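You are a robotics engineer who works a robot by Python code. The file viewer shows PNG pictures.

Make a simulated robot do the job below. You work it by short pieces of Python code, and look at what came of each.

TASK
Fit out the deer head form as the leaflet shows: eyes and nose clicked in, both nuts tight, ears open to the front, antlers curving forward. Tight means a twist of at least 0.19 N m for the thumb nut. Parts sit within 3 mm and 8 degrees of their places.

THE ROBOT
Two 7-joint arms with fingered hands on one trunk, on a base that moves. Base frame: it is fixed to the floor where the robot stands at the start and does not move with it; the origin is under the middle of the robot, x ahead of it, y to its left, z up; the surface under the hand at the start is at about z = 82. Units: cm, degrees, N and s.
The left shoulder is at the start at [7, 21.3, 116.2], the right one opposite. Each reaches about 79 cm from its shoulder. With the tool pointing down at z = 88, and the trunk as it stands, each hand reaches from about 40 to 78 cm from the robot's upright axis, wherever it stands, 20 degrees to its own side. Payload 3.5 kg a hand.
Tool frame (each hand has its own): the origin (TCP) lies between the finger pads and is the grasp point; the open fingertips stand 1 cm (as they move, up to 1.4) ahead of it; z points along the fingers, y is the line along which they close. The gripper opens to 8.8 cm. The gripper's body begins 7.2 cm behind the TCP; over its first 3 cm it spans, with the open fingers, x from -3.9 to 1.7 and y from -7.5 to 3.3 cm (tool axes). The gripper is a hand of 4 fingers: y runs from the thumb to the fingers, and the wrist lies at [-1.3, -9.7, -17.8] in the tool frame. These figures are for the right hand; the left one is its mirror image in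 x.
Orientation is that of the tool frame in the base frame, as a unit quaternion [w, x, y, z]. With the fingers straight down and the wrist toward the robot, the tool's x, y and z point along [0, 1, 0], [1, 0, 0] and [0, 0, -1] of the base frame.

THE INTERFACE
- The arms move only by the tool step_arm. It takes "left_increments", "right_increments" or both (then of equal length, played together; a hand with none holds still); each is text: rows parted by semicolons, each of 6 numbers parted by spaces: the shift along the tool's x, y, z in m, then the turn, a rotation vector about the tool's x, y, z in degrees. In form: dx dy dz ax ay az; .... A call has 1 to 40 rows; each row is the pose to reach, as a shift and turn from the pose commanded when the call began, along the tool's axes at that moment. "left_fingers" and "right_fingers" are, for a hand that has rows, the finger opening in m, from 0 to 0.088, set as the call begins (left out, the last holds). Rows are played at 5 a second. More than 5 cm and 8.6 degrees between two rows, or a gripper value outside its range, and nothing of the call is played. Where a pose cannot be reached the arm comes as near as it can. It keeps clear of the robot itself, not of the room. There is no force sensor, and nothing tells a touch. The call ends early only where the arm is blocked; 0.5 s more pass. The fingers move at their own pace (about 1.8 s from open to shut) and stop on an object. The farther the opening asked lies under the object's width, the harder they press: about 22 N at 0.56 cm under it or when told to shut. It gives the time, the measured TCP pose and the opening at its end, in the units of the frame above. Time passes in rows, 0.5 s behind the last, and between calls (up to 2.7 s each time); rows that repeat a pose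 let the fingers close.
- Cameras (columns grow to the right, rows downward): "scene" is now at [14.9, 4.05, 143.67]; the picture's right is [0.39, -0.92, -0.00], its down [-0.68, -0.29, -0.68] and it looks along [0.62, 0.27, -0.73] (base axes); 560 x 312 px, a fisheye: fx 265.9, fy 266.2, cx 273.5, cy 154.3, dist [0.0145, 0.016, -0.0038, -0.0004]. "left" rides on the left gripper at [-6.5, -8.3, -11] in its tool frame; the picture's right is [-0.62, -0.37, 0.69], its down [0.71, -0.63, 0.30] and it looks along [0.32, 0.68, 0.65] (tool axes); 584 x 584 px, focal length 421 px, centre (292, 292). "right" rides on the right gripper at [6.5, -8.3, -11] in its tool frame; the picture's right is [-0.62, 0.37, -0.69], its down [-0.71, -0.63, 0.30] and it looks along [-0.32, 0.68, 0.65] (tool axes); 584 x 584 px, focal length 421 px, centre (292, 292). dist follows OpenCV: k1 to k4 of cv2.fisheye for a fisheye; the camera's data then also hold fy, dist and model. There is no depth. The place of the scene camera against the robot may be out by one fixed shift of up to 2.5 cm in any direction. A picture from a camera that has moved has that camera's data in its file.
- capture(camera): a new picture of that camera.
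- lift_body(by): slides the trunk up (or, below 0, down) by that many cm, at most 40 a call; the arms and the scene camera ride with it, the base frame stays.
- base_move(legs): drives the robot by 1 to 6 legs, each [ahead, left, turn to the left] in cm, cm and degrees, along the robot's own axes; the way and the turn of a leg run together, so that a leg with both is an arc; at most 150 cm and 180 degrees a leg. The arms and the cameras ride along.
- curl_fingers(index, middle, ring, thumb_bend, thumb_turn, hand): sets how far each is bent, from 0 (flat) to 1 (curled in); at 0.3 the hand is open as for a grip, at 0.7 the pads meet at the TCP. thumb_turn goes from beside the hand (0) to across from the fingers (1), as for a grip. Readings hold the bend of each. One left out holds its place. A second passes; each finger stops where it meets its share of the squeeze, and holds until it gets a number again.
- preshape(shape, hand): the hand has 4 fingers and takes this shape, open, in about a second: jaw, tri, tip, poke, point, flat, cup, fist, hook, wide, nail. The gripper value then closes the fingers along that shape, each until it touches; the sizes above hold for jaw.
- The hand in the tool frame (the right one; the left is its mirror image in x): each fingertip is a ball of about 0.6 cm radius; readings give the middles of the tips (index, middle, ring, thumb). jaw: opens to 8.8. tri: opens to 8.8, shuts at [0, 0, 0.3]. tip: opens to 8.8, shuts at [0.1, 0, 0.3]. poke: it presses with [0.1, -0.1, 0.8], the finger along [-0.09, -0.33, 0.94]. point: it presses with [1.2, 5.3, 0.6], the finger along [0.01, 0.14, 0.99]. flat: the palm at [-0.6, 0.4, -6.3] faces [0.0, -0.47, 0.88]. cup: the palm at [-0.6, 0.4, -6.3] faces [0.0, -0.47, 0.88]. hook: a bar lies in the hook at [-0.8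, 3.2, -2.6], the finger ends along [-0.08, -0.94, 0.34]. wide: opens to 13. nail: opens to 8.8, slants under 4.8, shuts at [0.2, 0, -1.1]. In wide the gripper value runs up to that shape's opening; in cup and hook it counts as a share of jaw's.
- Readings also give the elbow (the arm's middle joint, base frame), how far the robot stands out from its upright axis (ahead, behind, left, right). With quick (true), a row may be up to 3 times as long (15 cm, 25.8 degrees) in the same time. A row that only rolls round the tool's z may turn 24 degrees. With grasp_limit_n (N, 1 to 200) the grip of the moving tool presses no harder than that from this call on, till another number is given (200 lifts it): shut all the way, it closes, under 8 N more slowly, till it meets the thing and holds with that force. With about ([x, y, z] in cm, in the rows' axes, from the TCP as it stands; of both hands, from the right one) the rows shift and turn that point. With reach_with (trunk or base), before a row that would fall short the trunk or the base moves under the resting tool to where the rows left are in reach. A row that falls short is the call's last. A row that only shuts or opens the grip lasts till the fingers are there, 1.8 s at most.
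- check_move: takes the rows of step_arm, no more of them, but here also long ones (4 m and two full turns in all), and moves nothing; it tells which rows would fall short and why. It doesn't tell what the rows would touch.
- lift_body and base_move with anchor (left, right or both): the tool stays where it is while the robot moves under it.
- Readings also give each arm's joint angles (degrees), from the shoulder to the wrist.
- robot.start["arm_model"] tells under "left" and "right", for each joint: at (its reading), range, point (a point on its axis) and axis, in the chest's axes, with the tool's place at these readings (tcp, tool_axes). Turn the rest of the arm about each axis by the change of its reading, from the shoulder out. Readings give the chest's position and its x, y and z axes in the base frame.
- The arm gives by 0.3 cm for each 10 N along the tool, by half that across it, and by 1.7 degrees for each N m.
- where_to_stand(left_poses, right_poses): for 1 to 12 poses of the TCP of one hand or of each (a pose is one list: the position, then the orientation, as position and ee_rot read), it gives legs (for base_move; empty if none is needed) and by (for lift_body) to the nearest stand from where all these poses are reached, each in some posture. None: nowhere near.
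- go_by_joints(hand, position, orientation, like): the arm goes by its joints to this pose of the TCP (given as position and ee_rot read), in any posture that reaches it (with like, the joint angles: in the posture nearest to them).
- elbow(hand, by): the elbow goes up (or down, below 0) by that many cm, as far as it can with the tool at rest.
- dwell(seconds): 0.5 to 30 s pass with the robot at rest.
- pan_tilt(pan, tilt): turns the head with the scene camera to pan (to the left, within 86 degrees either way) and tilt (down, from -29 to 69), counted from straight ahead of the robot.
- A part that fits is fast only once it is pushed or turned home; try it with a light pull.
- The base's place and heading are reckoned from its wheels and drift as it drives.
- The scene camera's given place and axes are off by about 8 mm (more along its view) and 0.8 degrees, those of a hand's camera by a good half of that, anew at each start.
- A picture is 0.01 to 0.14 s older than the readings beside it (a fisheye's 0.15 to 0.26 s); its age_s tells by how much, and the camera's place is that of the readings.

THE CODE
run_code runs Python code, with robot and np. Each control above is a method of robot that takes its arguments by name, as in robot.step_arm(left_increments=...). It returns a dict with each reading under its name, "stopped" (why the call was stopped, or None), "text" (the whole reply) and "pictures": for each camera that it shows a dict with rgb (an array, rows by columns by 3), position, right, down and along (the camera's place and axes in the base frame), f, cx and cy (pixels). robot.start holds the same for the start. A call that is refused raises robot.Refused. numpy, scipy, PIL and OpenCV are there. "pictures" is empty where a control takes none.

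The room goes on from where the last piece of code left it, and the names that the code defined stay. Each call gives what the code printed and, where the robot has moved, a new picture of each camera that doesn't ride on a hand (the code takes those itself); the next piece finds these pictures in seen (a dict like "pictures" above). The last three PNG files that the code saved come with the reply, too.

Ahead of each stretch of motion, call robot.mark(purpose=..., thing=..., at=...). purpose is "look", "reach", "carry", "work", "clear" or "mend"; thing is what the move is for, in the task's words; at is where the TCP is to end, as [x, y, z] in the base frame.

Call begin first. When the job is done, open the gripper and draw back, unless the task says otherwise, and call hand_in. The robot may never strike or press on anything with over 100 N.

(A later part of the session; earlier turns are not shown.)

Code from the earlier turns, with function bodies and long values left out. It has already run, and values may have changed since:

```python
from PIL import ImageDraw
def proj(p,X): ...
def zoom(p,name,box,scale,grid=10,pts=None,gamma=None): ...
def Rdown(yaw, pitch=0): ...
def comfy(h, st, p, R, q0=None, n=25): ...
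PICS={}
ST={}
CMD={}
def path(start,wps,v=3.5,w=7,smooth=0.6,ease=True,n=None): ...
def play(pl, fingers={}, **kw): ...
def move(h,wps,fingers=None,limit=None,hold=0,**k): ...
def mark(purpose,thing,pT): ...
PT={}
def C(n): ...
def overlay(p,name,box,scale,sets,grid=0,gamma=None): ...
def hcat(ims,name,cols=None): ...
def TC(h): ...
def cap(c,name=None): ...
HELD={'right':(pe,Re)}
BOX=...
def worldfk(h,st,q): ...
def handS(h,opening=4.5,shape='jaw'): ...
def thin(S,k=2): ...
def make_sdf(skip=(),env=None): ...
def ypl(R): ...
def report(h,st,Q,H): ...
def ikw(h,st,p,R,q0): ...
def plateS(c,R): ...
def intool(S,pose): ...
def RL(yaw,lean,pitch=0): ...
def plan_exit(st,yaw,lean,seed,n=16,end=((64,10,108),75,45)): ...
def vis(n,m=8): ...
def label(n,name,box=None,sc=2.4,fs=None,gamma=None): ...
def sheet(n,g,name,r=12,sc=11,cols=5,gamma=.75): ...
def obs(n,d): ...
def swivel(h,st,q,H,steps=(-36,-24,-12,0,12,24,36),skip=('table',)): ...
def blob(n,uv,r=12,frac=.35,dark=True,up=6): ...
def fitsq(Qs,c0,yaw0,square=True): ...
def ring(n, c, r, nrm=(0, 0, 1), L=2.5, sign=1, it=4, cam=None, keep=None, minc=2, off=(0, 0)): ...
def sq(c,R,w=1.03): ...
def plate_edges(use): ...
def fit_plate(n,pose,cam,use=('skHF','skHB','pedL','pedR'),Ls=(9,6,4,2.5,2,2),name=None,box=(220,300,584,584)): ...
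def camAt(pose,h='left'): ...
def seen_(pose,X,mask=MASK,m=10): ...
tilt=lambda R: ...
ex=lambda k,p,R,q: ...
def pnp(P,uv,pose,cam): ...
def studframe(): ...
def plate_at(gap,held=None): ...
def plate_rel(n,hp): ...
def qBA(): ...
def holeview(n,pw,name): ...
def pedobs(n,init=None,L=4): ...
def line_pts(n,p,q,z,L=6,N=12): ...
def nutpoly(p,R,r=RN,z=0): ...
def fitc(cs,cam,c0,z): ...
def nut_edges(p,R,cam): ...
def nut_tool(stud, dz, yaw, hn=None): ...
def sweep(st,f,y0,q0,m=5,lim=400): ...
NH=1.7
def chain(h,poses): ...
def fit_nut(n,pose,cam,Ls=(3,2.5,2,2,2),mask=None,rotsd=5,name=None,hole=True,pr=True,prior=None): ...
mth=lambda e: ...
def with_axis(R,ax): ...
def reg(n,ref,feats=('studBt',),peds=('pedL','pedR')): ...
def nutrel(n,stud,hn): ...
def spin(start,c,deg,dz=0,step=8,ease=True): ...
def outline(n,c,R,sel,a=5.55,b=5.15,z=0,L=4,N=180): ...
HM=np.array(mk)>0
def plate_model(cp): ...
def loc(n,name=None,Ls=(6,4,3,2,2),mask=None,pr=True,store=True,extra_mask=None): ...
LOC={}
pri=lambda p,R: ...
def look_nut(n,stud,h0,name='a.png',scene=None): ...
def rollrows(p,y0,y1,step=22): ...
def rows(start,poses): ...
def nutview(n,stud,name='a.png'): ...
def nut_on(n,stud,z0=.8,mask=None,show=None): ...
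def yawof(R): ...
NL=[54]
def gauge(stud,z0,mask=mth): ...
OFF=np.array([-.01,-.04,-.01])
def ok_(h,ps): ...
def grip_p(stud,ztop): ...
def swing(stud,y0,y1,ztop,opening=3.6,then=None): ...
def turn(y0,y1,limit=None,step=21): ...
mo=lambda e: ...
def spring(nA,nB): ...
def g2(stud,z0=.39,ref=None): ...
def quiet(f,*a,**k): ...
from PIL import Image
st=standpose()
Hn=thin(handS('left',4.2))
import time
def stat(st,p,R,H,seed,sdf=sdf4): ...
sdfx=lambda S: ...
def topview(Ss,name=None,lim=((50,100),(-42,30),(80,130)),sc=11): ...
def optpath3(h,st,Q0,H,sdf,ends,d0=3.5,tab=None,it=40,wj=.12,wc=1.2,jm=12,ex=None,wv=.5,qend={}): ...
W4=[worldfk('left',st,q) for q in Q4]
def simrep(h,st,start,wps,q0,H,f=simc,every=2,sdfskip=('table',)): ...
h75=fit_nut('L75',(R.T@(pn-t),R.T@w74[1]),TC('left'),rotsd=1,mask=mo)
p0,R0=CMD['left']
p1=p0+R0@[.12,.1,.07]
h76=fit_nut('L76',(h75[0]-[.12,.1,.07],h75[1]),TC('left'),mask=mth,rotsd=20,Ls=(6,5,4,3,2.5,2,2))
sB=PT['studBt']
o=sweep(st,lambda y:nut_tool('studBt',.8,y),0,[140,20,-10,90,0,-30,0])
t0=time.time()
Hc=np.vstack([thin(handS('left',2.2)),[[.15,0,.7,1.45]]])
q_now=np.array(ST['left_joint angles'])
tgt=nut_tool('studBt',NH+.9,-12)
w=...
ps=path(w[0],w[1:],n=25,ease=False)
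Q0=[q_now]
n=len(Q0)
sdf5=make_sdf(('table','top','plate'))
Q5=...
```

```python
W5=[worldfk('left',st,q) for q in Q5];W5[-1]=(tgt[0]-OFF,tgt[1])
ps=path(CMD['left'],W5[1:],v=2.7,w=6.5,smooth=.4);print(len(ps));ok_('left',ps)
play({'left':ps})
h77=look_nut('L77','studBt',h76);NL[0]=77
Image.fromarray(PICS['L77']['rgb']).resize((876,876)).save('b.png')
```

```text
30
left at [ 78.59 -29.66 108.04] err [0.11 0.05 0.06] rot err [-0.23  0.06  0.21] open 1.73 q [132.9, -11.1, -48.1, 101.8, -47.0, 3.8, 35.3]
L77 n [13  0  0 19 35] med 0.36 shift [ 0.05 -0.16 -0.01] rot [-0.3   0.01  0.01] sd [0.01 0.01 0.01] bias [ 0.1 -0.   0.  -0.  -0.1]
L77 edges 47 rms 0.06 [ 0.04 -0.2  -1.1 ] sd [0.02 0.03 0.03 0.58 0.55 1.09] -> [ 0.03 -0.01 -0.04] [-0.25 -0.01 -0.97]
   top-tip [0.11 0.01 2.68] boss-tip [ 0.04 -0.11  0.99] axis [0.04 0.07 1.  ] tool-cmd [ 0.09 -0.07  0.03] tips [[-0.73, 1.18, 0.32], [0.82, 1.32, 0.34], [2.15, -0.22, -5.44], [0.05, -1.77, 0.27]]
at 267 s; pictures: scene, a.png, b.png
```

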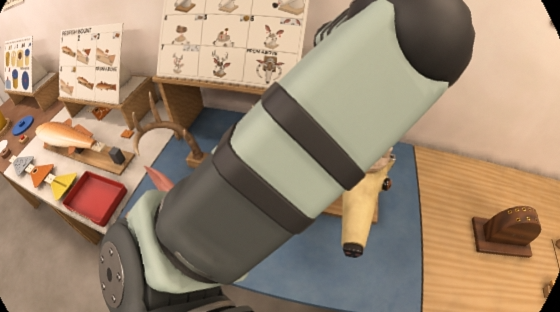

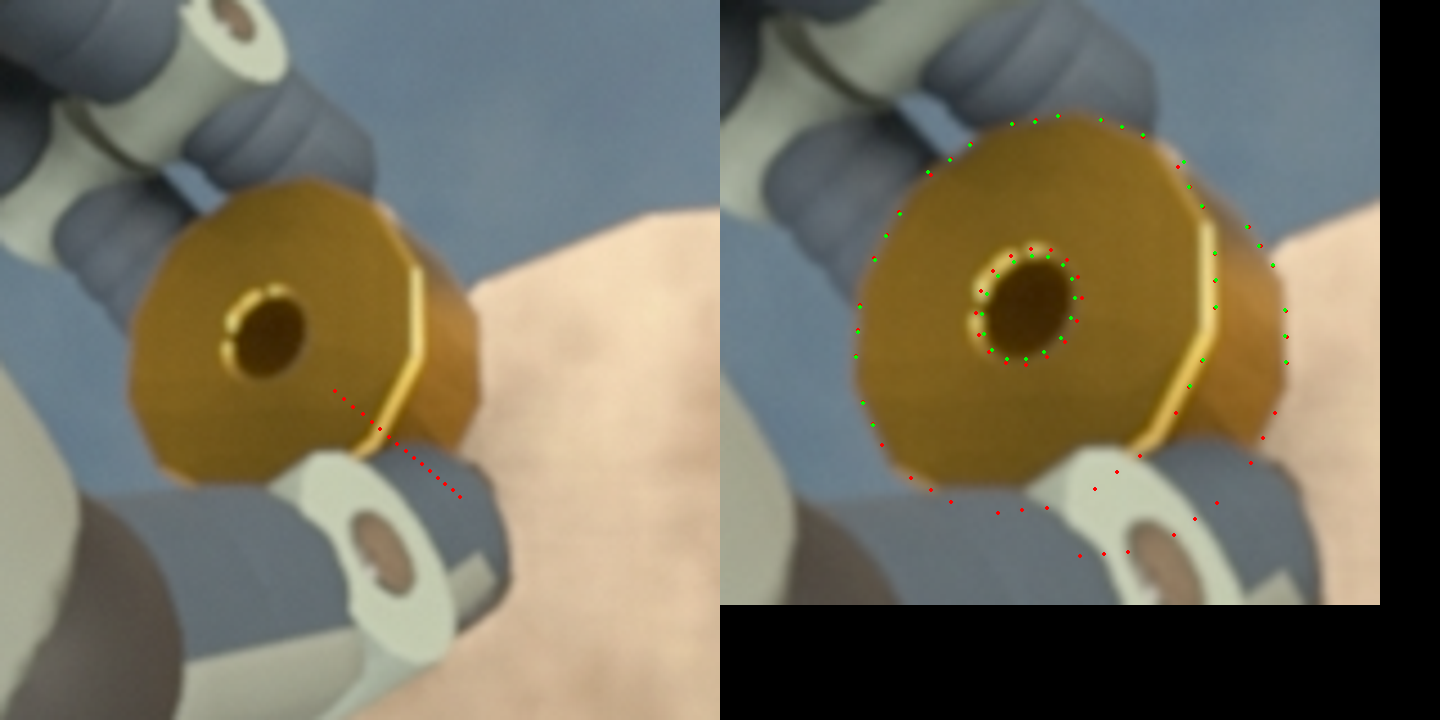

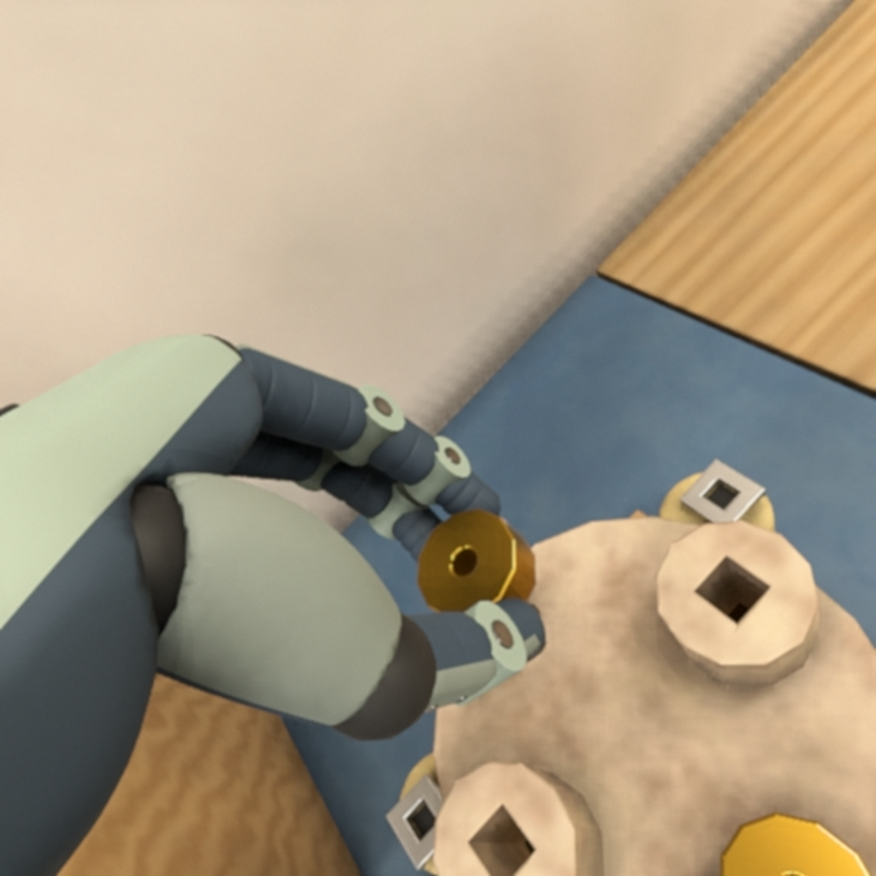

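```python
ims=[]
for n in ['L%d'%k for k in range(44,74)]:
    if n not in LOC:
        try: loc(n,pr=False)
        except Exception as e: continue
    c=camAt(LOC[n]);u,v=proj(c,sB)
    if 15<u<569 and 15<v<569 and not HM[int(v),int(u)]:
        t=np.linspace(0,2*np.pi,12,endpoint=False);ringp=lambda z:proj(c,sB+np.c_[.29*np.cos(t),.29*np.sin(t),0*t+z])
        im=overlay(PICS[n],None,(u-22,v-22,u+22,v+22),7,[ringp(-.05),ringp(-1.37),[[u,v]]],gamma=.9);ImageDraw.Draw(im).text((3,3),n+' %.0f'%yawof(LOC[n][1]),fill=(255,255,0));ims.append(im)
print(len(ims));hcat(ims[:15],'a.png',5)
```

```text
13
at 267 s; pictures: a.png
```

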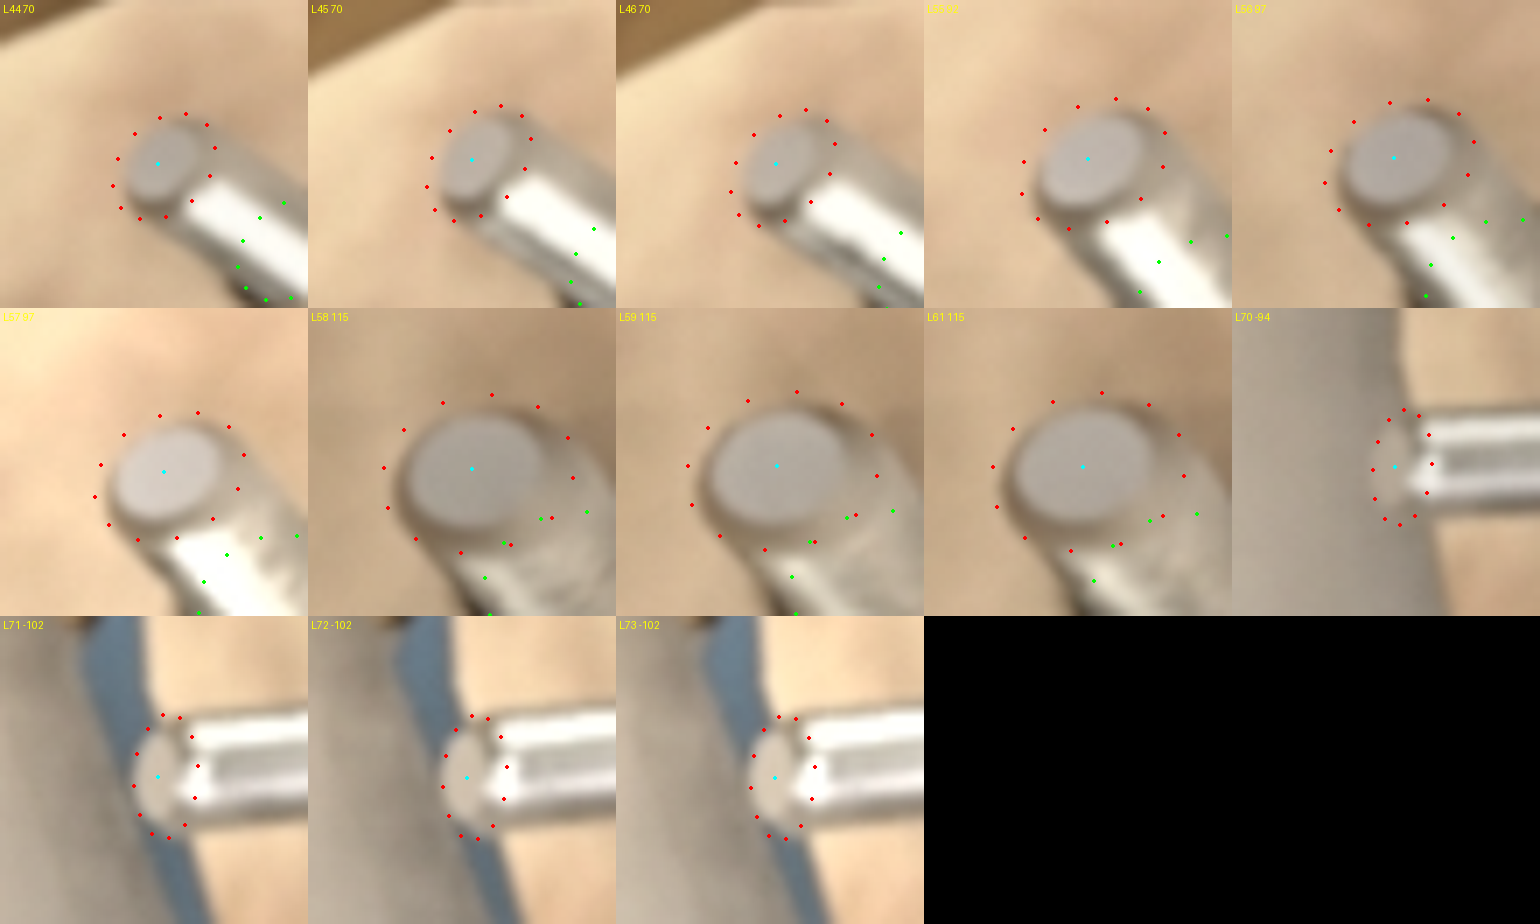

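```python
def corrL(n,target):
    t,R=LOC[n];c,Rc=CMD['left'];return target[0]+(c-t),Rc@R.T@target[1]
HELD['left']=h77
tg=corrL('L77',nut_tool('studBt',NH+.15,-12));move('left',[tg],v=.45,w=2.5)
h78=look_nut('L78','studBt',h77);NL[0]=78
```

```text
left at [ 78.41 -29.76 107.17] err [ 0.04 -0.04  0.03] rot err [-0.31  0.08 -0.44] open 1.67 q [132.7, -13.9, -46.7, 103.3, -42.6, 4.6, 34.2]
L78 n [11  0  0 18 36] med 0.34 shift [ 0.01 -0.1   0.05] rot [-0.04  0.01  0.07] sd [0.   0.   0.01] bias [ 0.   0.  -0.  -0.  -0.2]
L78 edges 46 rms 0.07 [-0.02 -0.18 -1.04] sd [0.02 0.03 0.03 0.57 0.54 1.11] -> [ 0.07  0.01 -0.03] [-0.24  0.   -0.97]
   top-tip [ 0.01 -0.03  1.91] boss-tip [-0.01 -0.04  0.21] axis [0.01 0.   1.  ] tool-cmd [ 0.07 -0.13  0.1 ] tips [[-0.87, 1.19, 0.39], [0.73, 1.33, 0.28], [2.15, -0.22, -5.44], [0.05, -1.88, 0.21]]
at 268 s; pictures: scene, a.png
```

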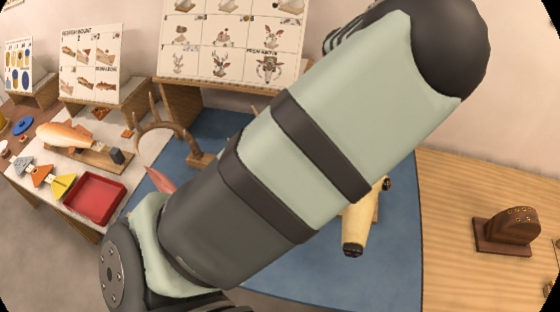

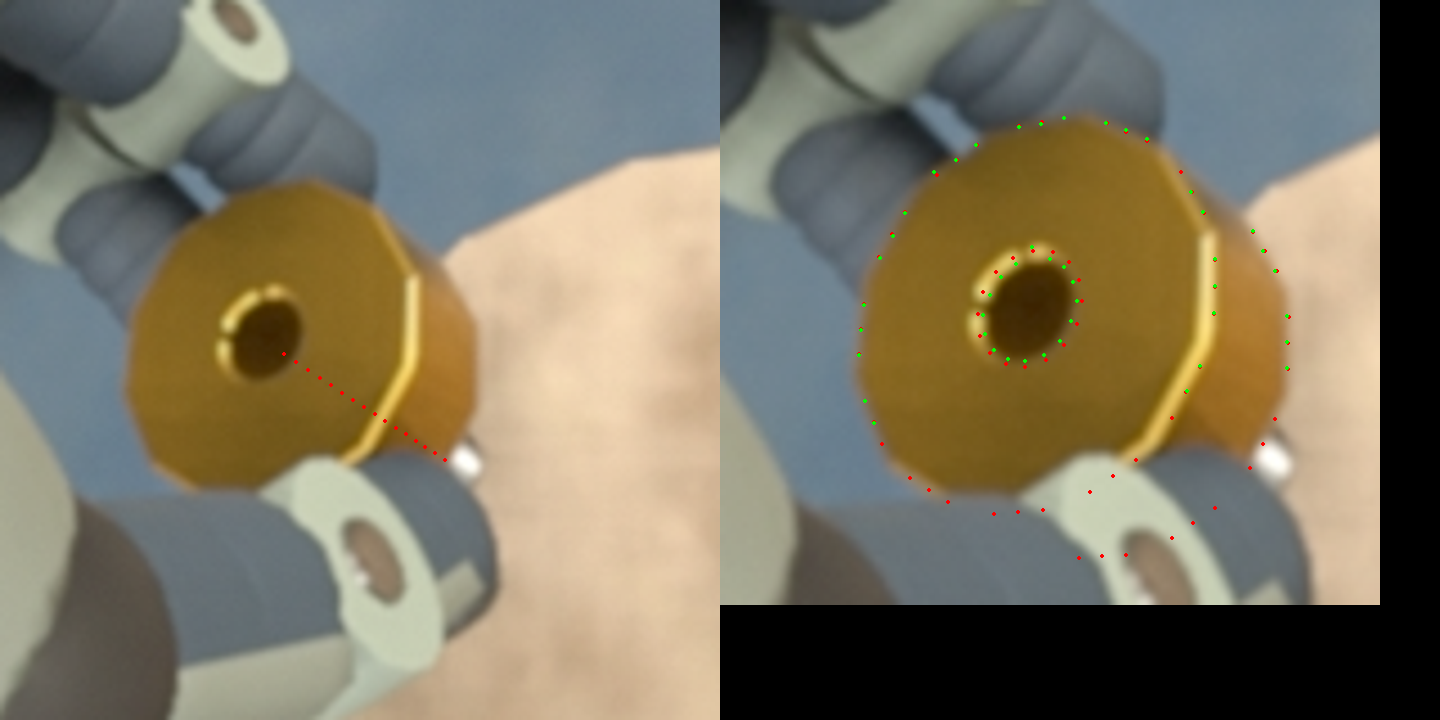

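```python
HELD['left']=h78
tg=corrL('L78',nut_tool('studBt',1.25,-12));move('left',[tg],v=.2,w=2.5)
h79=look_nut('L79','studBt',h78);NL[0]=79
```

```text
left at [ 78.47 -29.87 106.53] err [ 0.12 -0.19  0.05] rot err [-0.23 -0.27 -0.4 ] open 1.67 q [133.9, -12.8, -43.0, 104.5, -38.0, 5.5, 32.9]
L79 n [10  0  0 18 36] med 0.12 shift [ 0.05 -0.03 -0.  ] rot [-0.04  0.03  0.03] sd [0.   0.   0.01] bias [ 0.  -0.  -0.  -0.  -0.2]
L79 edges 46 rms 0.04 [-0.05 -0.13 -0.99] sd [0.02 0.03 0.03 0.59 0.55 1.09] -> [ 0.03  0.01 -0.07] [-0.27  0.   -0.96]
   top-tip [ 0.07 -0.02  1.38] boss-tip [ 0.09  0.03 -0.32] axis [-0.01 -0.03  1.  ] tool-cmd [ 0.15 -0.12  0.18] tips [[-0.87, 1.19, 0.39], [0.73, 1.33, 0.28], [2.15, -0.22, -5.44], [0.09, -1.85, 0.21]]
at 269 s; pictures: scene, a.png
```

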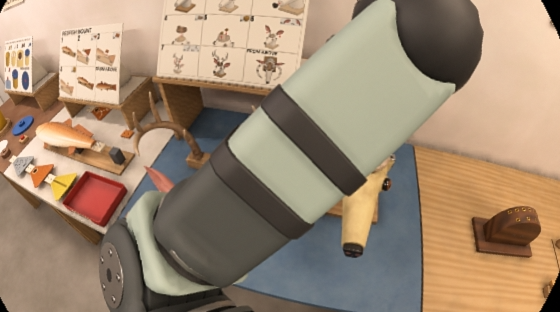

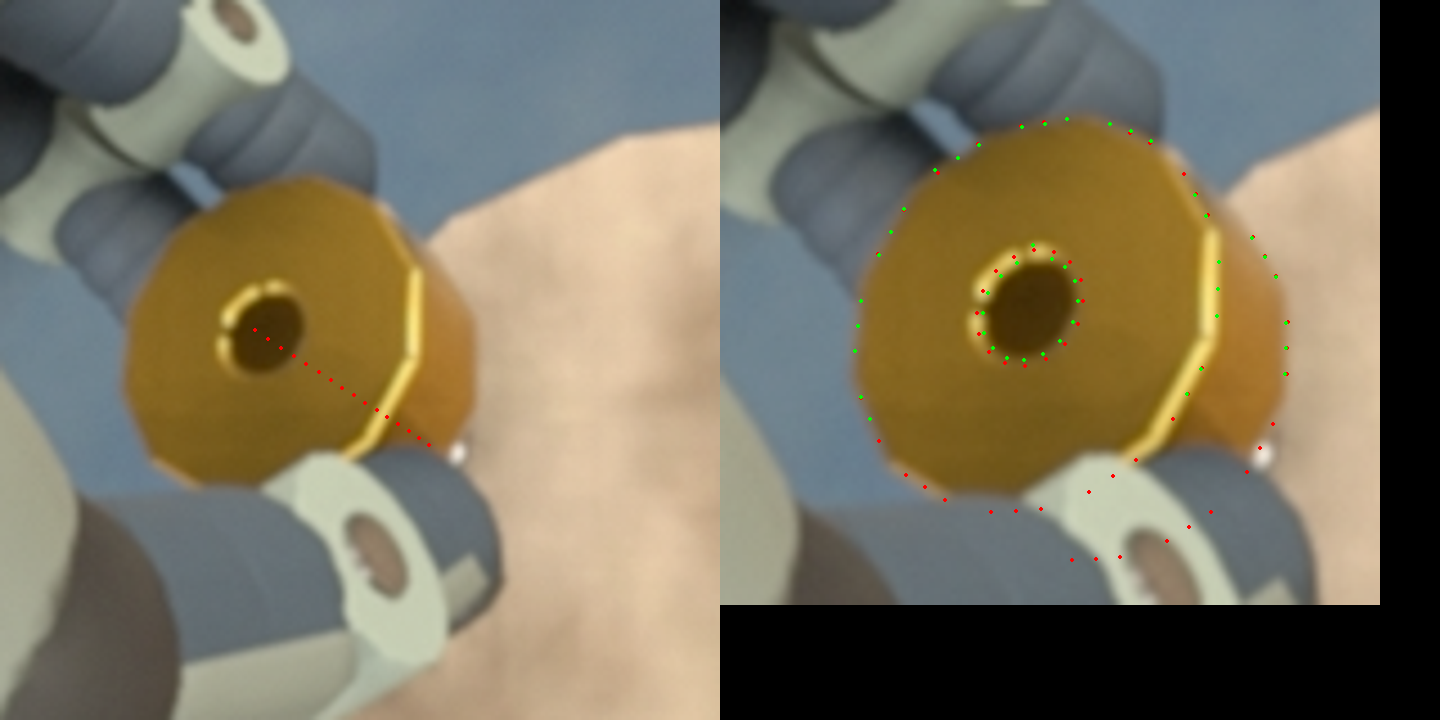

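```python
HELD['left']=h79
tg=corrL('L79',nut_tool('studBt',.8,-12));move('left',[tg],v=.2,w=2.5)
h80=look_nut('L80','studBt',h79);NL[0]=80
```

```text
left at [ 78.51 -29.71 105.91] err [ 0.23 -0.05  0.01] rot err [ 0.11 -0.23 -0.36] open 1.67 q [133.4, -11.3, -42.6, 104.7, -38.6, 6.8, 32.6]
L80 n [10  0  0 20 36] med 0.22 shift [-0.05 -0.04  0.03] rot [-0.12  0.01  0.13] sd [0.   0.   0.01] bias [ 0.   0.   0.  -0.1 -0.2]
L80 edges 46 rms 0.09 [ 0.19 -0.27 -0.76] sd [0.02 0.03 0.04 0.6  0.6  1.17] -> [ 0.01  0.05 -0.08] [-0.28  0.01 -0.96]
   top-tip [0.12 0.03 0.78] boss-tip [ 0.11  0.05 -0.92] axis [ 0.01 -0.01  1.  ] tool-cmd [ 0.24 -0.07  0.15] tips [[-0.83, 1.27, 0.4], [0.69, 1.48, 0.31], [2.15, -0.22, -5.44], [0.02, -1.65, 0.2]]
at 270 s; pictures: scene, a.png
```

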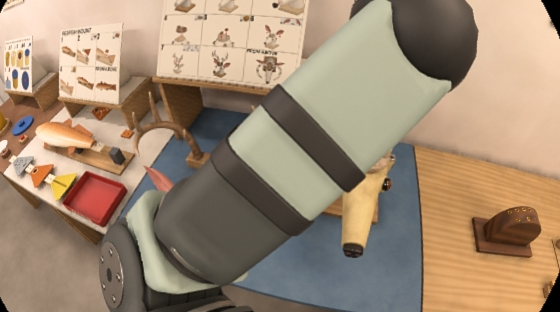

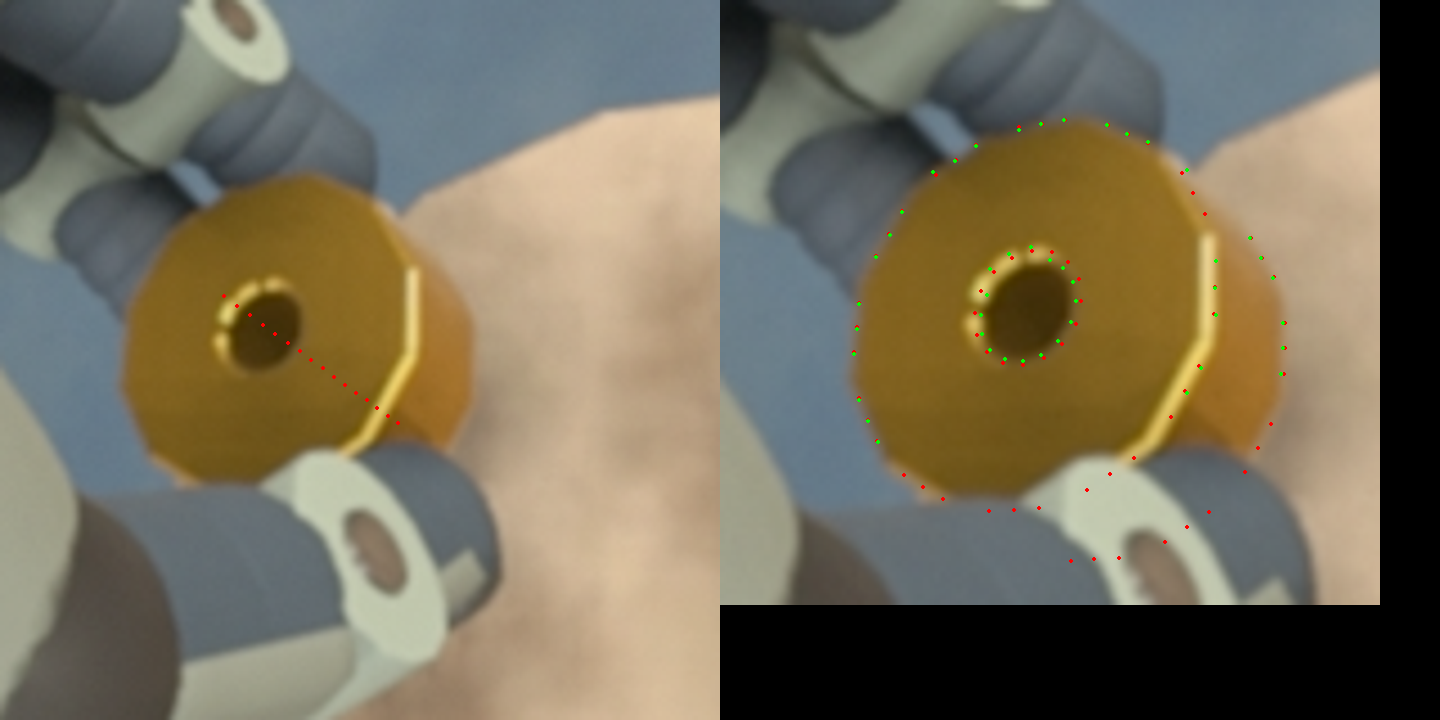

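```python
z=nut_on('L80','studBt',z0=.9,mask=mth,show='a.png')
for n in ['L49','L50','L51','L52','L53','L54']:
    if n in LOC: quiet(lambda:0);nut_on(n,'studFt',z0=.8,mask=mth);print('   yaw',yawof(LOC[n][1]),PICS[n]['st']['time'])
c0=CMD['left'];axc=(c0[0]+c0[1]@h80[0])
sp=spin((c0[0]+[-.04,0,-.12],c0[1]),axc+[-.04,0,0],-88,dz=-.05,step=8.3);chain('left',sp)
simrep('left',st,CMD['left'],sp,np.array(ST['left_joint angles']),Hc,every=3,sdfskip=('table','top','plate','form'))
```

```text
L80 nut top above tip 0.964 spin 1.5 [-0.    0.01 -0.47 -0.26] cost 3.5
L49 nut top above tip 1.044 spin 7.4 [-0.   -0.04 -0.2  -0.26] cost 12.3
   yaw -49.89976855246733 171.2
L50 nut top above tip 0.834 spin 19.1 [ 0.   -0.   -0.53  0.02] cost 7.2
   yaw -162.3124830172607 174.7
L51 nut top above tip 0.776 spin 20.0 [ 0.   -0.   -0.13 -0.76] cost 3.2
   yaw -162.1561601324907 177.3
L52 nut top above tip 0.761 spin 19.6 [-0.   -0.   -0.25 -0.31] cost 9.8
   yaw 124.8067241894948 181.0
L53 nut top above tip 0.796 spin 19.7 [-0.   -0.01 -0.49  0.39] cost 6.3
   yaw 124.73187710513476 181.6
L54 nut top above tip 0.708 spin 22.4 [-0.   -0.02 -0.48  0.39] cost 7.1
   yaw 125.13622416130718 186.2
12 every row is in reach
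0 [ 78.3 -29.7 105.9] shelf 13.5 e 0.01 [133.  -9. -41. 103. -39.   6.  29.]
3 [ 78.2 -29.6 105.8] leaflet 10.2 e 0.00 [132.   1. -42.  95. -51.  -0.   9.]
6 [ 78.2 -29.6 105.8] leaflet 5.9 e 0.00 [128.  10. -41.  82. -62. -11.  -3.]
9 [ 78.3 -29.6 105.7] leaflet 1.6 e 0.00 [123.  21. -31.  64. -68. -28. -11.]
10 [ 78.3 -29.6 105.7] leaflet 0.3 e 0.00 [120.  25. -24.  56. -69. -36. -13.]
11 [ 78.3 -29.6 105.7] leaflet -0.6 e 0.00 [116.  29. -15.  48. -70. -47. -14.]
12 [ 78.3 -29.6 105.7] leaflet -0.5 e 0.00 [111.  34.  -0.  40. -68. -61. -17.]
13 [ 78.3 -29.6 105.7] leaflet 0.2 e 0.01 [107.  36.  11.  36. -63. -71. -22.]
14 [ 78.3 -29.6 105.7] leaflet 0.5 e 0.01 [106.  36.  15.  36. -60. -75. -25.]
at 270 s; pictures: scene, a.png
```

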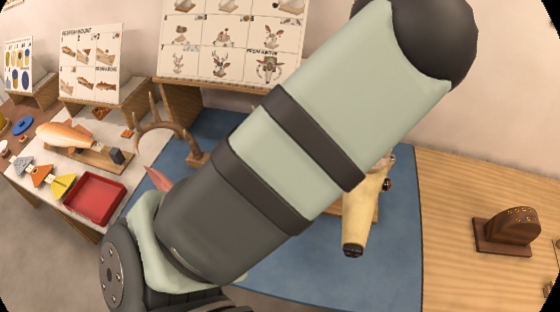

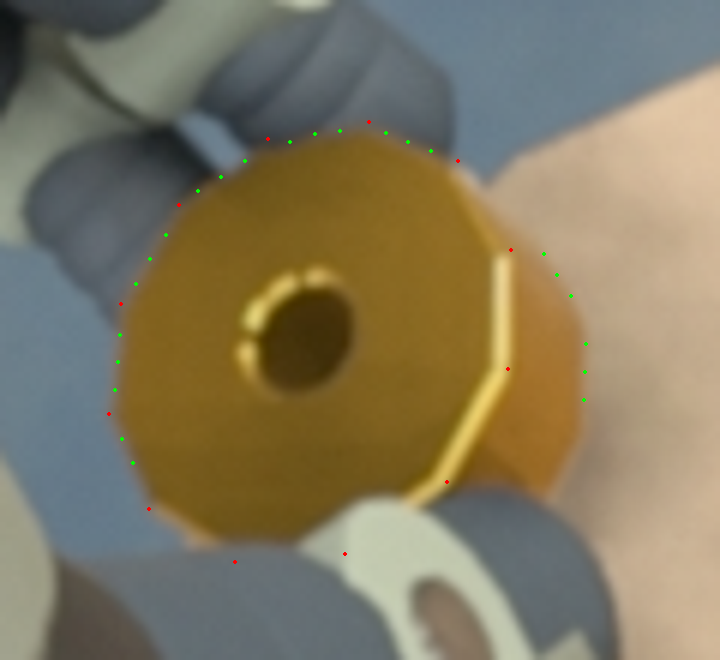

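```python
q_now=np.array(ST['left_joint angles'])
pB=sB+[0,0,.3]
print('vertical, from 100 down')
q100=comfy('left',st,pB,Rdown(95),q0=[110,-8,-30,45,39,-90,90])[1];print(q100.round())
simrep('left',st,(pB,Rdown(95)),[(pB,Rdown(y)) for y in range(80,-160,-15)],q100,Hn,every=3,sdfskip=('table','top','plate','form'))
for n in ['L70','L71','L73','L62','L50','L52']:
    q=np.array(PICS[n]['st']['left_joint angles']);report('left',st,[q],Hn[:0]);
for y in (-60,-80,-100,-120,-140):
    q=comfy('left',st,pB,Rdown(y),q0=[120,30,0,60,-20,-60,-70])[1];print(y,q.round());swivel('left',st,q,Hn,steps=(-48,-24,0,24,48),skip=('table','top','plate','form'))
```

```text
vertical, from 100 down
[111. -10. -27.  49.  21. -90. 105.]
0 [ 78.5 -29.7 105.6] shelf 13.7 e 0.00 [112. -11. -27.  51.  21. -87. 104.]
3 [ 78.5 -29.7 105.6] shelf 13.7 e 0.00 [120. -16. -24.  68.  17. -68.  92.]
6 [ 78.5 -29.7 105.6] shelf 13.1 e 0.01 [127. -17. -21.  81.  16. -48.  78.]
9 [ 78.5 -29.7 105.7] shelf 13.4 e 0.01 [134. -15. -16.  92.  15. -30.  61.]
12 [ 78.5 -29.7 105.6] shelf 14.5 e 0.01 [139.  -8. -13.  99.  11. -14.  41.]
15 [ 78.5 -29.7 105.6] shelf 15.6 e 0.00 [142.  -1. -14. 103.   2.  -5.  18.]
18 [ 78.5 -29.7 105.6] leaflet 14.7 e 0.00 [142.   6. -18. 102. -13.  -4.  -5.]
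21 [ 78.5 -29.7 105.6] leaflet 11.3 e 0.00 [141.  13. -21.  96. -26. -11. -26.]
24 [ 78.5 -29.7 105.6] leaflet 7.6 e 0.00 [136.  19. -22.  86. -39. -23. -40.]
27 [ 78.5 -29.7 105.6] leaflet 3.8 e 0.01 [129.  25. -18.  71. -50. -39. -49.]
29 [ 78.5 -29.7 105.6] leaflet 1.9 e 0.00 [122.  29.  -9.  57. -56. -53. -52.]
30 [ 78.5 -29.7 105.6] leaflet 1.5 e 0.00 [117.  32.  -2.  50. -58. -63. -53.]
31 [ 78.5 -29.7 105.6] leaflet 1.9 e 0.00 [112.  34.   9.  43. -57. -73. -57.]
33 [ 78.5 -29.7 105.6] leaflet 3.8 e 0.00 [103.  34.  27.  32. -47. -92. -72.]
[ 70.5 -29.5 105.7] [-94.   1.  -0.] leaflet 11.5 low 116.9 [148.  40.   5. 102.  -0. -32. -78.]
[ 70.5 -29.5 105.8] [-102.    0.   -0.] leaflet 10.7 low 116.9 [146.  40.   5.  98.  -3. -38. -83.]
[ 70.5 -29.6 105.7] [-102.    0.   -0.] leaflet 10.8 low 116.9 [145.  39.   5.  98.  -3. -38. -83.]
[ 70.4 -29.6 105.7] [-20.   0.   0.] top 16.3 low 116.9 [151.  23.  14. 120.  34.   7.   3.]
[ 70.3 -29.8 112.2] [-162.   -3.    4.] leaflet 10.6 low 116.9 [127.  27.  12.  60. -40. -95. -89.]
[ 70.2 -29.5 112.1] [125.  -0.   0.] top 20.2 low 116.9 [ 121.  -15.  -23.   58.   46. -107.  107.]
-60 [143.  37.   7.  95.   8. -17. -52.]
J3 -17 ez 142 leaflet 10.4 | J3 -5 ez 141 leaflet 10.5 | J3 7 ez 139 leaflet 10.5 | J3 21 ez 137 leaflet 10.5 | J3 37 ez 134 leaflet 10.5
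-80 [138.  41.  12.  86.   6. -33. -71.]
J3 -12 ez 140 leaflet 7.2 | J3 -0 ez 139 leaflet 7.5 | J3 12 ez 137 leaflet 7.7 | J3 26 ez 135 leaflet 7.8 | J3 41 ez 132 leaflet 7.8
-100 [131.  41.  15.  75.   1. -50. -85.]
J3 -6 ez 136 leaflet 4.4 | J3 4 ez 136 leaflet 5.3 | J3 15 ez 135 leaflet 6.0 | J3 27 ez 134 leaflet 6.4 | J3 40 ez 132 leaflet 6.6
-120 [ 123.   37.   19.   61.   -1.  -69. -100.]
J3 7 ez 132 leaflet 3.1 | J3 12 ez 133 leaflet 4.4 | J3 19 ez 133 leaflet 5.7 | J3 27 ez 132 leaflet 6.8 | J3 36 ez 132 leaflet 7.6
-140 [ 113.   32.   21.   45.   -9.  -87. -108.]
J3 26 ez 126 leaflet 4.3 | J3 21 ez 128 leaflet 5.2 | J3 21 ez 130 leaflet 6.5 | J3 24 ez 130 leaflet 7.6 | J3 26 ez 130 leaflet 7.6
at 270 s; pictures: none, as the robot has not moved
```

```python
mark('work','thumb nut',PT['studBt']+[0,0,.4])
c0=CMD['left'];axc=(c0[0]+c0[1]@h80[0]);d=np.array([-.05,0,-.14])
sp=[(c0[0]+d,c0[1])]+spin((c0[0]+d,c0[1]),axc+d,-48,dz=-.1,step=8.3);ok_('left',sp)
play({'left':sp});z=gauge('studBt',.8);nut_on.im.save('a.png')
def leafgeo():
    cap('scene','S34');return Image.fromarray(PICS['S34']['rgb'])
Image.fromarray(PICS['L%d'%NL[0]]['rgb']).resize((876,876)).save('b.png')
```

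```text
left at [ 78.56 -29.65 105.77] err [ 0.32 -0.04  0.11] rot err [-0.11 -0.12 -0.18] open 1.67 q [125.3, 11.4, -42.7, 76.2, -68.4, -12.4, -4.7]
L81 nut top above tip 0.788 spin 15.8 [ 0.   -0.   -0.48 -0.17] cost 5.9
   tool-cmd [ 0.27 -0.17  0.14] rot err [-0.22 -0.05  0.05] tips [[-0.7, 1.4, 0.38], [0.69, 1.52, 0.41]] [-0.01, -1.7, 0.22] t 272.2
at 272 s; pictures: scene, a.png, b.png
```

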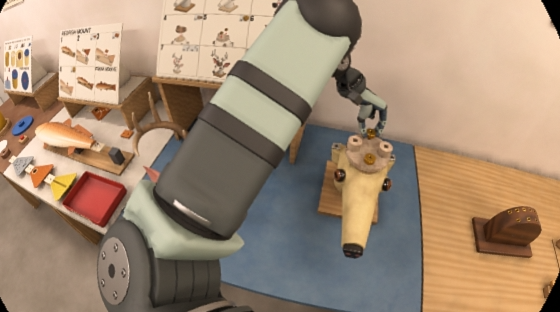

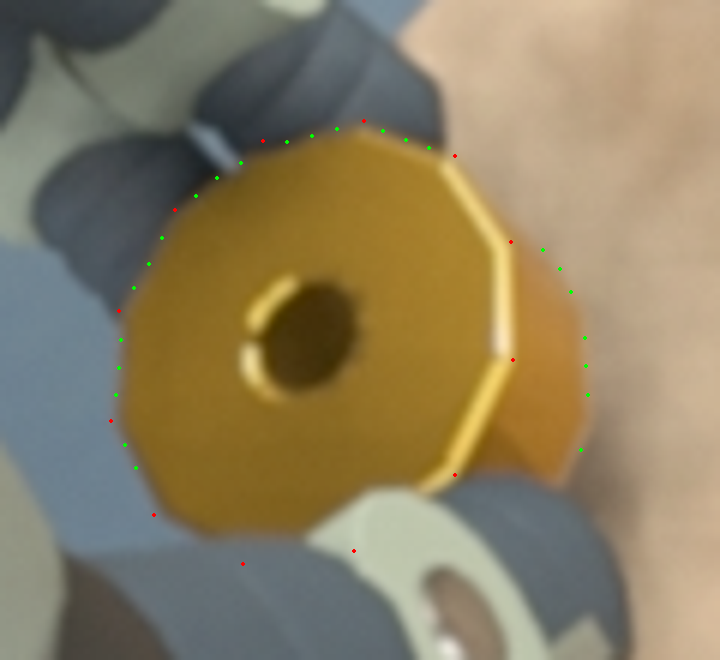

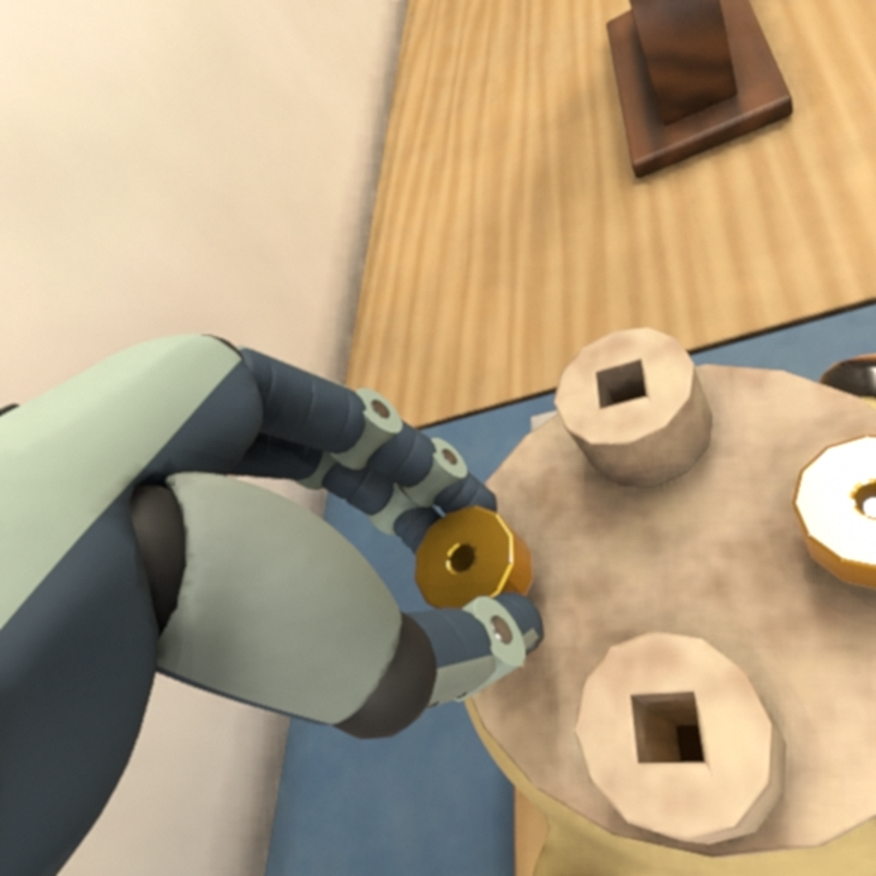

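```python
OFF=np.array([.1,-.1,.05]);YA,YB=95,-145
c0=CMD['left'];pg=grip_p('studBt',.79);pu=np.r_[pg[:2],max(pg[2]+.6,106.45-OFF[2])]
ps=[c0]+path(c0,[(pu,Rdown(-48))],n=3,ease=False)+rollrows(pu,-48,YA,23)+[(pg,Rdown(YA))]
ok_('left',ps[1:]+rollrows(pg,YA,YB,21))
play({'left':ps},{'left':3.6});z=gauge('studBt',.79,mask=mo);print(LOC['L%d'%NL[0]][0]-sB)
hcat([nut_on.im,Image.fromarray(PICS['L%d'%NL[0]]['rgb'])],'a.png')
simrep('left',st,CMD['left'],[(pg,Rdown(y)) for y in range(80,-150,-15)],np.array(ST['left_joint angles']),Hn,every=3,sdfskip=('table','top','plate','form'))
```

```text
left at [ 78.51 -29.69 105.81] err [ 0.16 -0.05  0.06] rot err [-0.28 -0.31  0.1 ] open 3.63 q [109.4, -10.8, -26.5, 45.8, 38.4, -90.8, 90.2]
L82 nut top above tip 0.757 spin 13.1 [ 0.01  0.02 -0.41 -0.16] cost 10.8
   tool-cmd [ 0.16 -0.05  0.08] rot err [-0.3  -0.2   0.08] tips [[-0.72, 2.44, 0.22], [0.67, 2.38, 0.31]] [-0.07, -2.47, 0.29] t 276.3
[0.06 0.05 0.49]
0 [ 78.4 -29.6 105.8] shelf 13.7 e 0.00 [110. -12. -26.  47.  38. -89.  89.]
3 [ 78.4 -29.6 105.8] shelf 13.6 e 0.00 [120. -13. -15.  64.  39. -66.  76.]
6 [ 78.4 -29.6 105.8] shelf 13.1 e 0.00 [128. -10.  -8.  79.  36. -46.  65.]
9 [ 78.4 -29.6 105.8] shelf 13.4 e 0.00 [135.  -6.  -4.  91.  31. -28.  52.]
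12 [ 78.4 -29.6 105.8] shelf 14.4 e 0.00 [140.  -1.  -4.  99.  23. -13.  35.]
15 [ 78.4 -29.6 105.8] shelf 15.5 e 0.00 [143.   5.  -8. 103.  10.  -5.  14.]
18 [ 78.4 -29.6 105.8] leaflet 14.7 e 0.00 [144.  12. -12. 102.  -5.  -4. -10.]
21 [ 78.4 -29.6 105.8] leaflet 11.4 e 0.00 [143.  18. -15.  97. -18. -12. -30.]
24 [ 78.4 -29.6 105.8] leaflet 7.8 e 0.00 [139.  23. -16.  87. -30. -26. -46.]
27 [ 78.4 -29.6 105.8] leaflet 4.5 e 0.00 [131.  28. -12.  73. -41. -42. -55.]
30 [ 78.4 -29.6 105.8] leaflet 2.2 e 0.00 [120.  32.   0.  55. -49. -63. -61.]
33 [ 78.4 -29.6 105.8] leaflet 3.8 e 0.00 [106.  34.  24.  36. -44. -90. -75.]
at 276 s; pictures: scene, a.png
```

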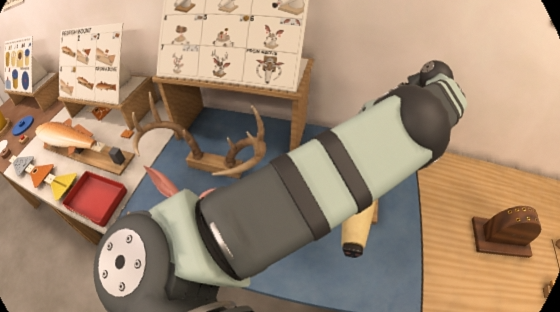

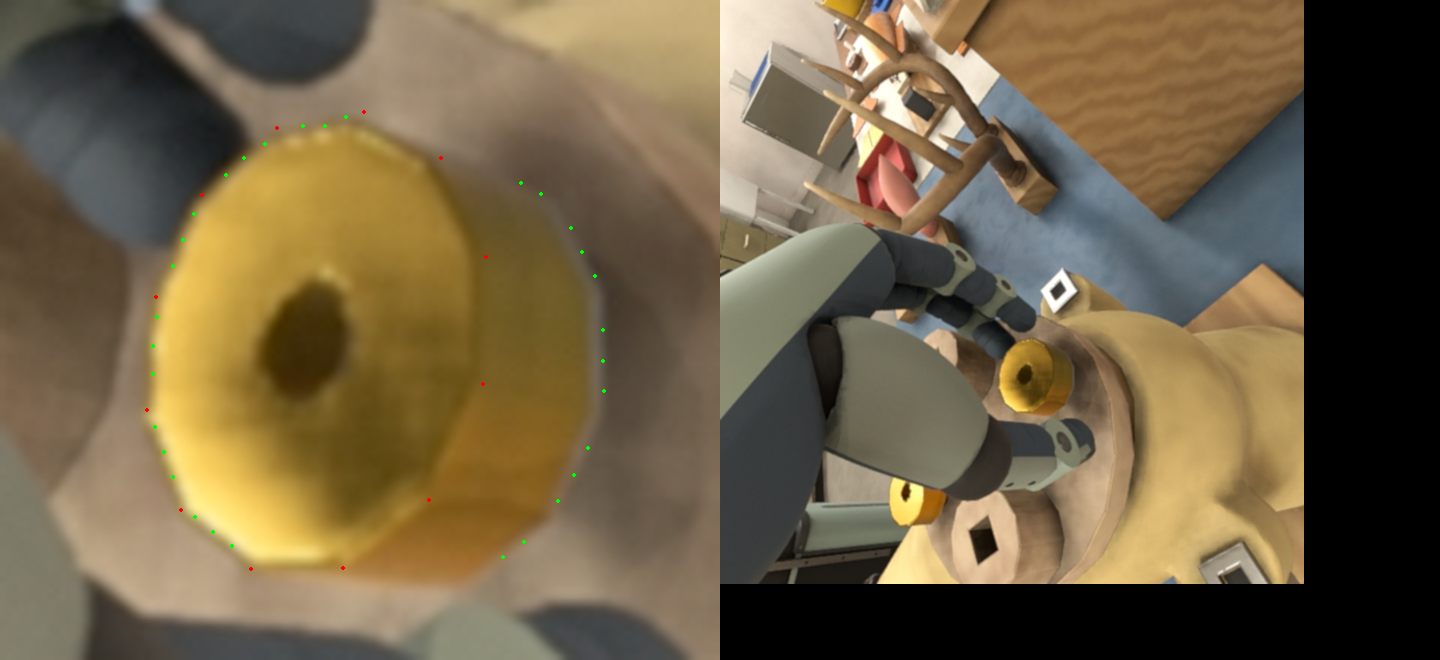

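```python
cap('scene','S34');c=C('S34')
L=[np.linspace([84.12,-10.56,108.9],[84.12+k,-10.56,138.9],16) for k in (0,4,8,12)]
overlay(PICS['S34'],'a.png',(250,0,370,170),6,[proj(c,l) for l in L]+[proj(c,np.linspace([82.9,-11.6,108.9],[104,-11.6,108.9],12))],grid=0)
for n in ['L39','L44','L33','L38']: print(n,proj(C(n),np.array([84.12,-10.56,115])))
```

```text
L39 [1488.09  -46.65]
L44 [114.7  -13.72]
L33 [251.98  -2.22]
L38 [252.47  11.39]
at 276 s; pictures: a.png
```

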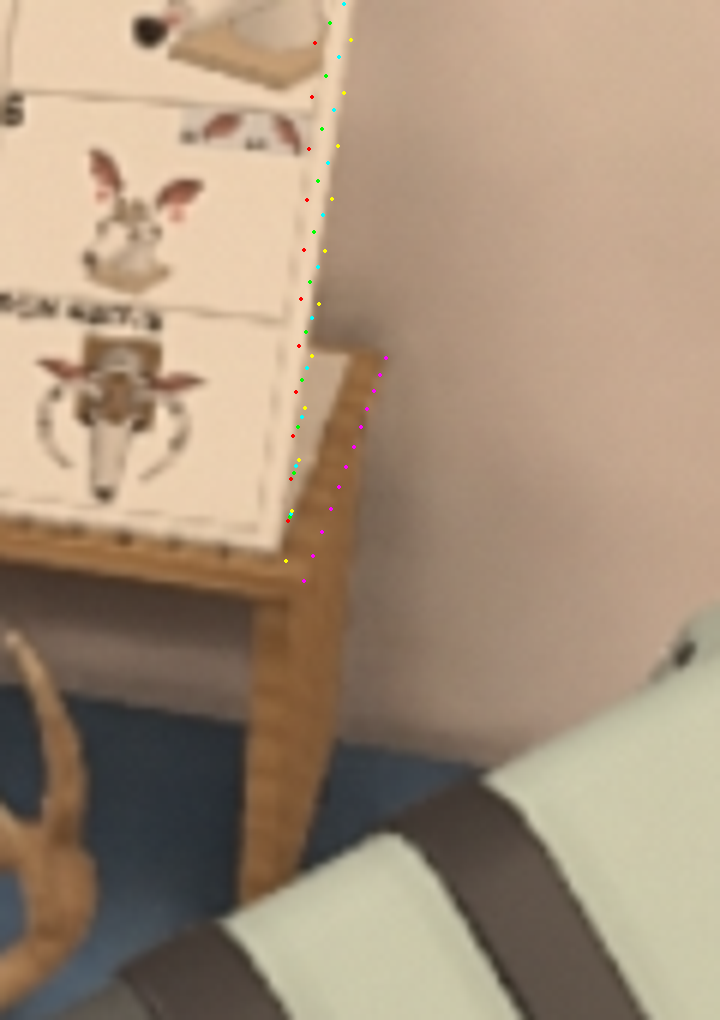

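```python
del BOX['leaflet']
for k,(z0,z1) in enumerate([(108.9,115),(115,121),(121,127),(127,133),(133,146)]): BOX['leaf%d'%k]=(np.array([84.1+(z0-108.9)*.27,-10.4,z0]),np.array([104.1,35.4,z1]))
sdf4=make_sdf(('table',))
ims=[]
turn(95,-150,limit=11);z=gauge('studBt',.72);ims.append(nut_on.im);print(ST['left_joint angles'])
YA,YB=98,-150
swing('studBt',-150,YA,z,then=YB);turn(YA,YB,limit=11);z=gauge('studBt',z-.07);ims.append(nut_on.im)
hcat(ims,'a.png')
```

```text
left at [ 78.48 -29.66 105.71] err [ 0.13 -0.02 -0.04] rot err [-0.26  0.22  0.07] open 1.93 q [103.5, 31.2, 28.5, 30.4, -32.6, -100.3, -93.5]
L83 nut top above tip 0.735 spin 13.2 [ 0.   -0.   -0.52  0.02] cost 6.2
   tool-cmd [-0.05 -0.05  0.03] rot err [-0.2   0.17 -0.09] tips [[-0.7, 1.42, 0.32], [0.63, 1.42, 0.32]] [-0.06, -1.73, 0.2] t 281.2
[103.5, 31.2, 28.5, 30.4, -32.6, -100.3, -93.5]
left at [ 78.53 -29.81 105.67] err [ 0.18 -0.17 -0.03] rot err [-0.13 -0.1  -0.18] open 3.74 q [102.5, -10.4, -33.3, 35.6, 49.7, -100.0, 79.6]
left at [ 78.58 -29.68 105.64] err [ 0.22 -0.05 -0.06] rot err [-0.56 -0.12 -0.29] open 2.01 q [103.4, 31.2, 28.4, 30.0, -32.0, -100.4, -94.6]
L84 nut top above tip 0.652 spin 14.9 [ 0.   -0.   -0.29 -0.22] cost 8.1
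   tool-cmd [ 0.09 -0.02 -0.03] rot err [-0.42 -0.19 -0.37] tips [[-0.69, 1.52, 0.27], [0.67, 1.43, 0.28]] [-0.05, -1.63, 0.19] t 290.4
at 290 s; pictures: scene, a.png
```

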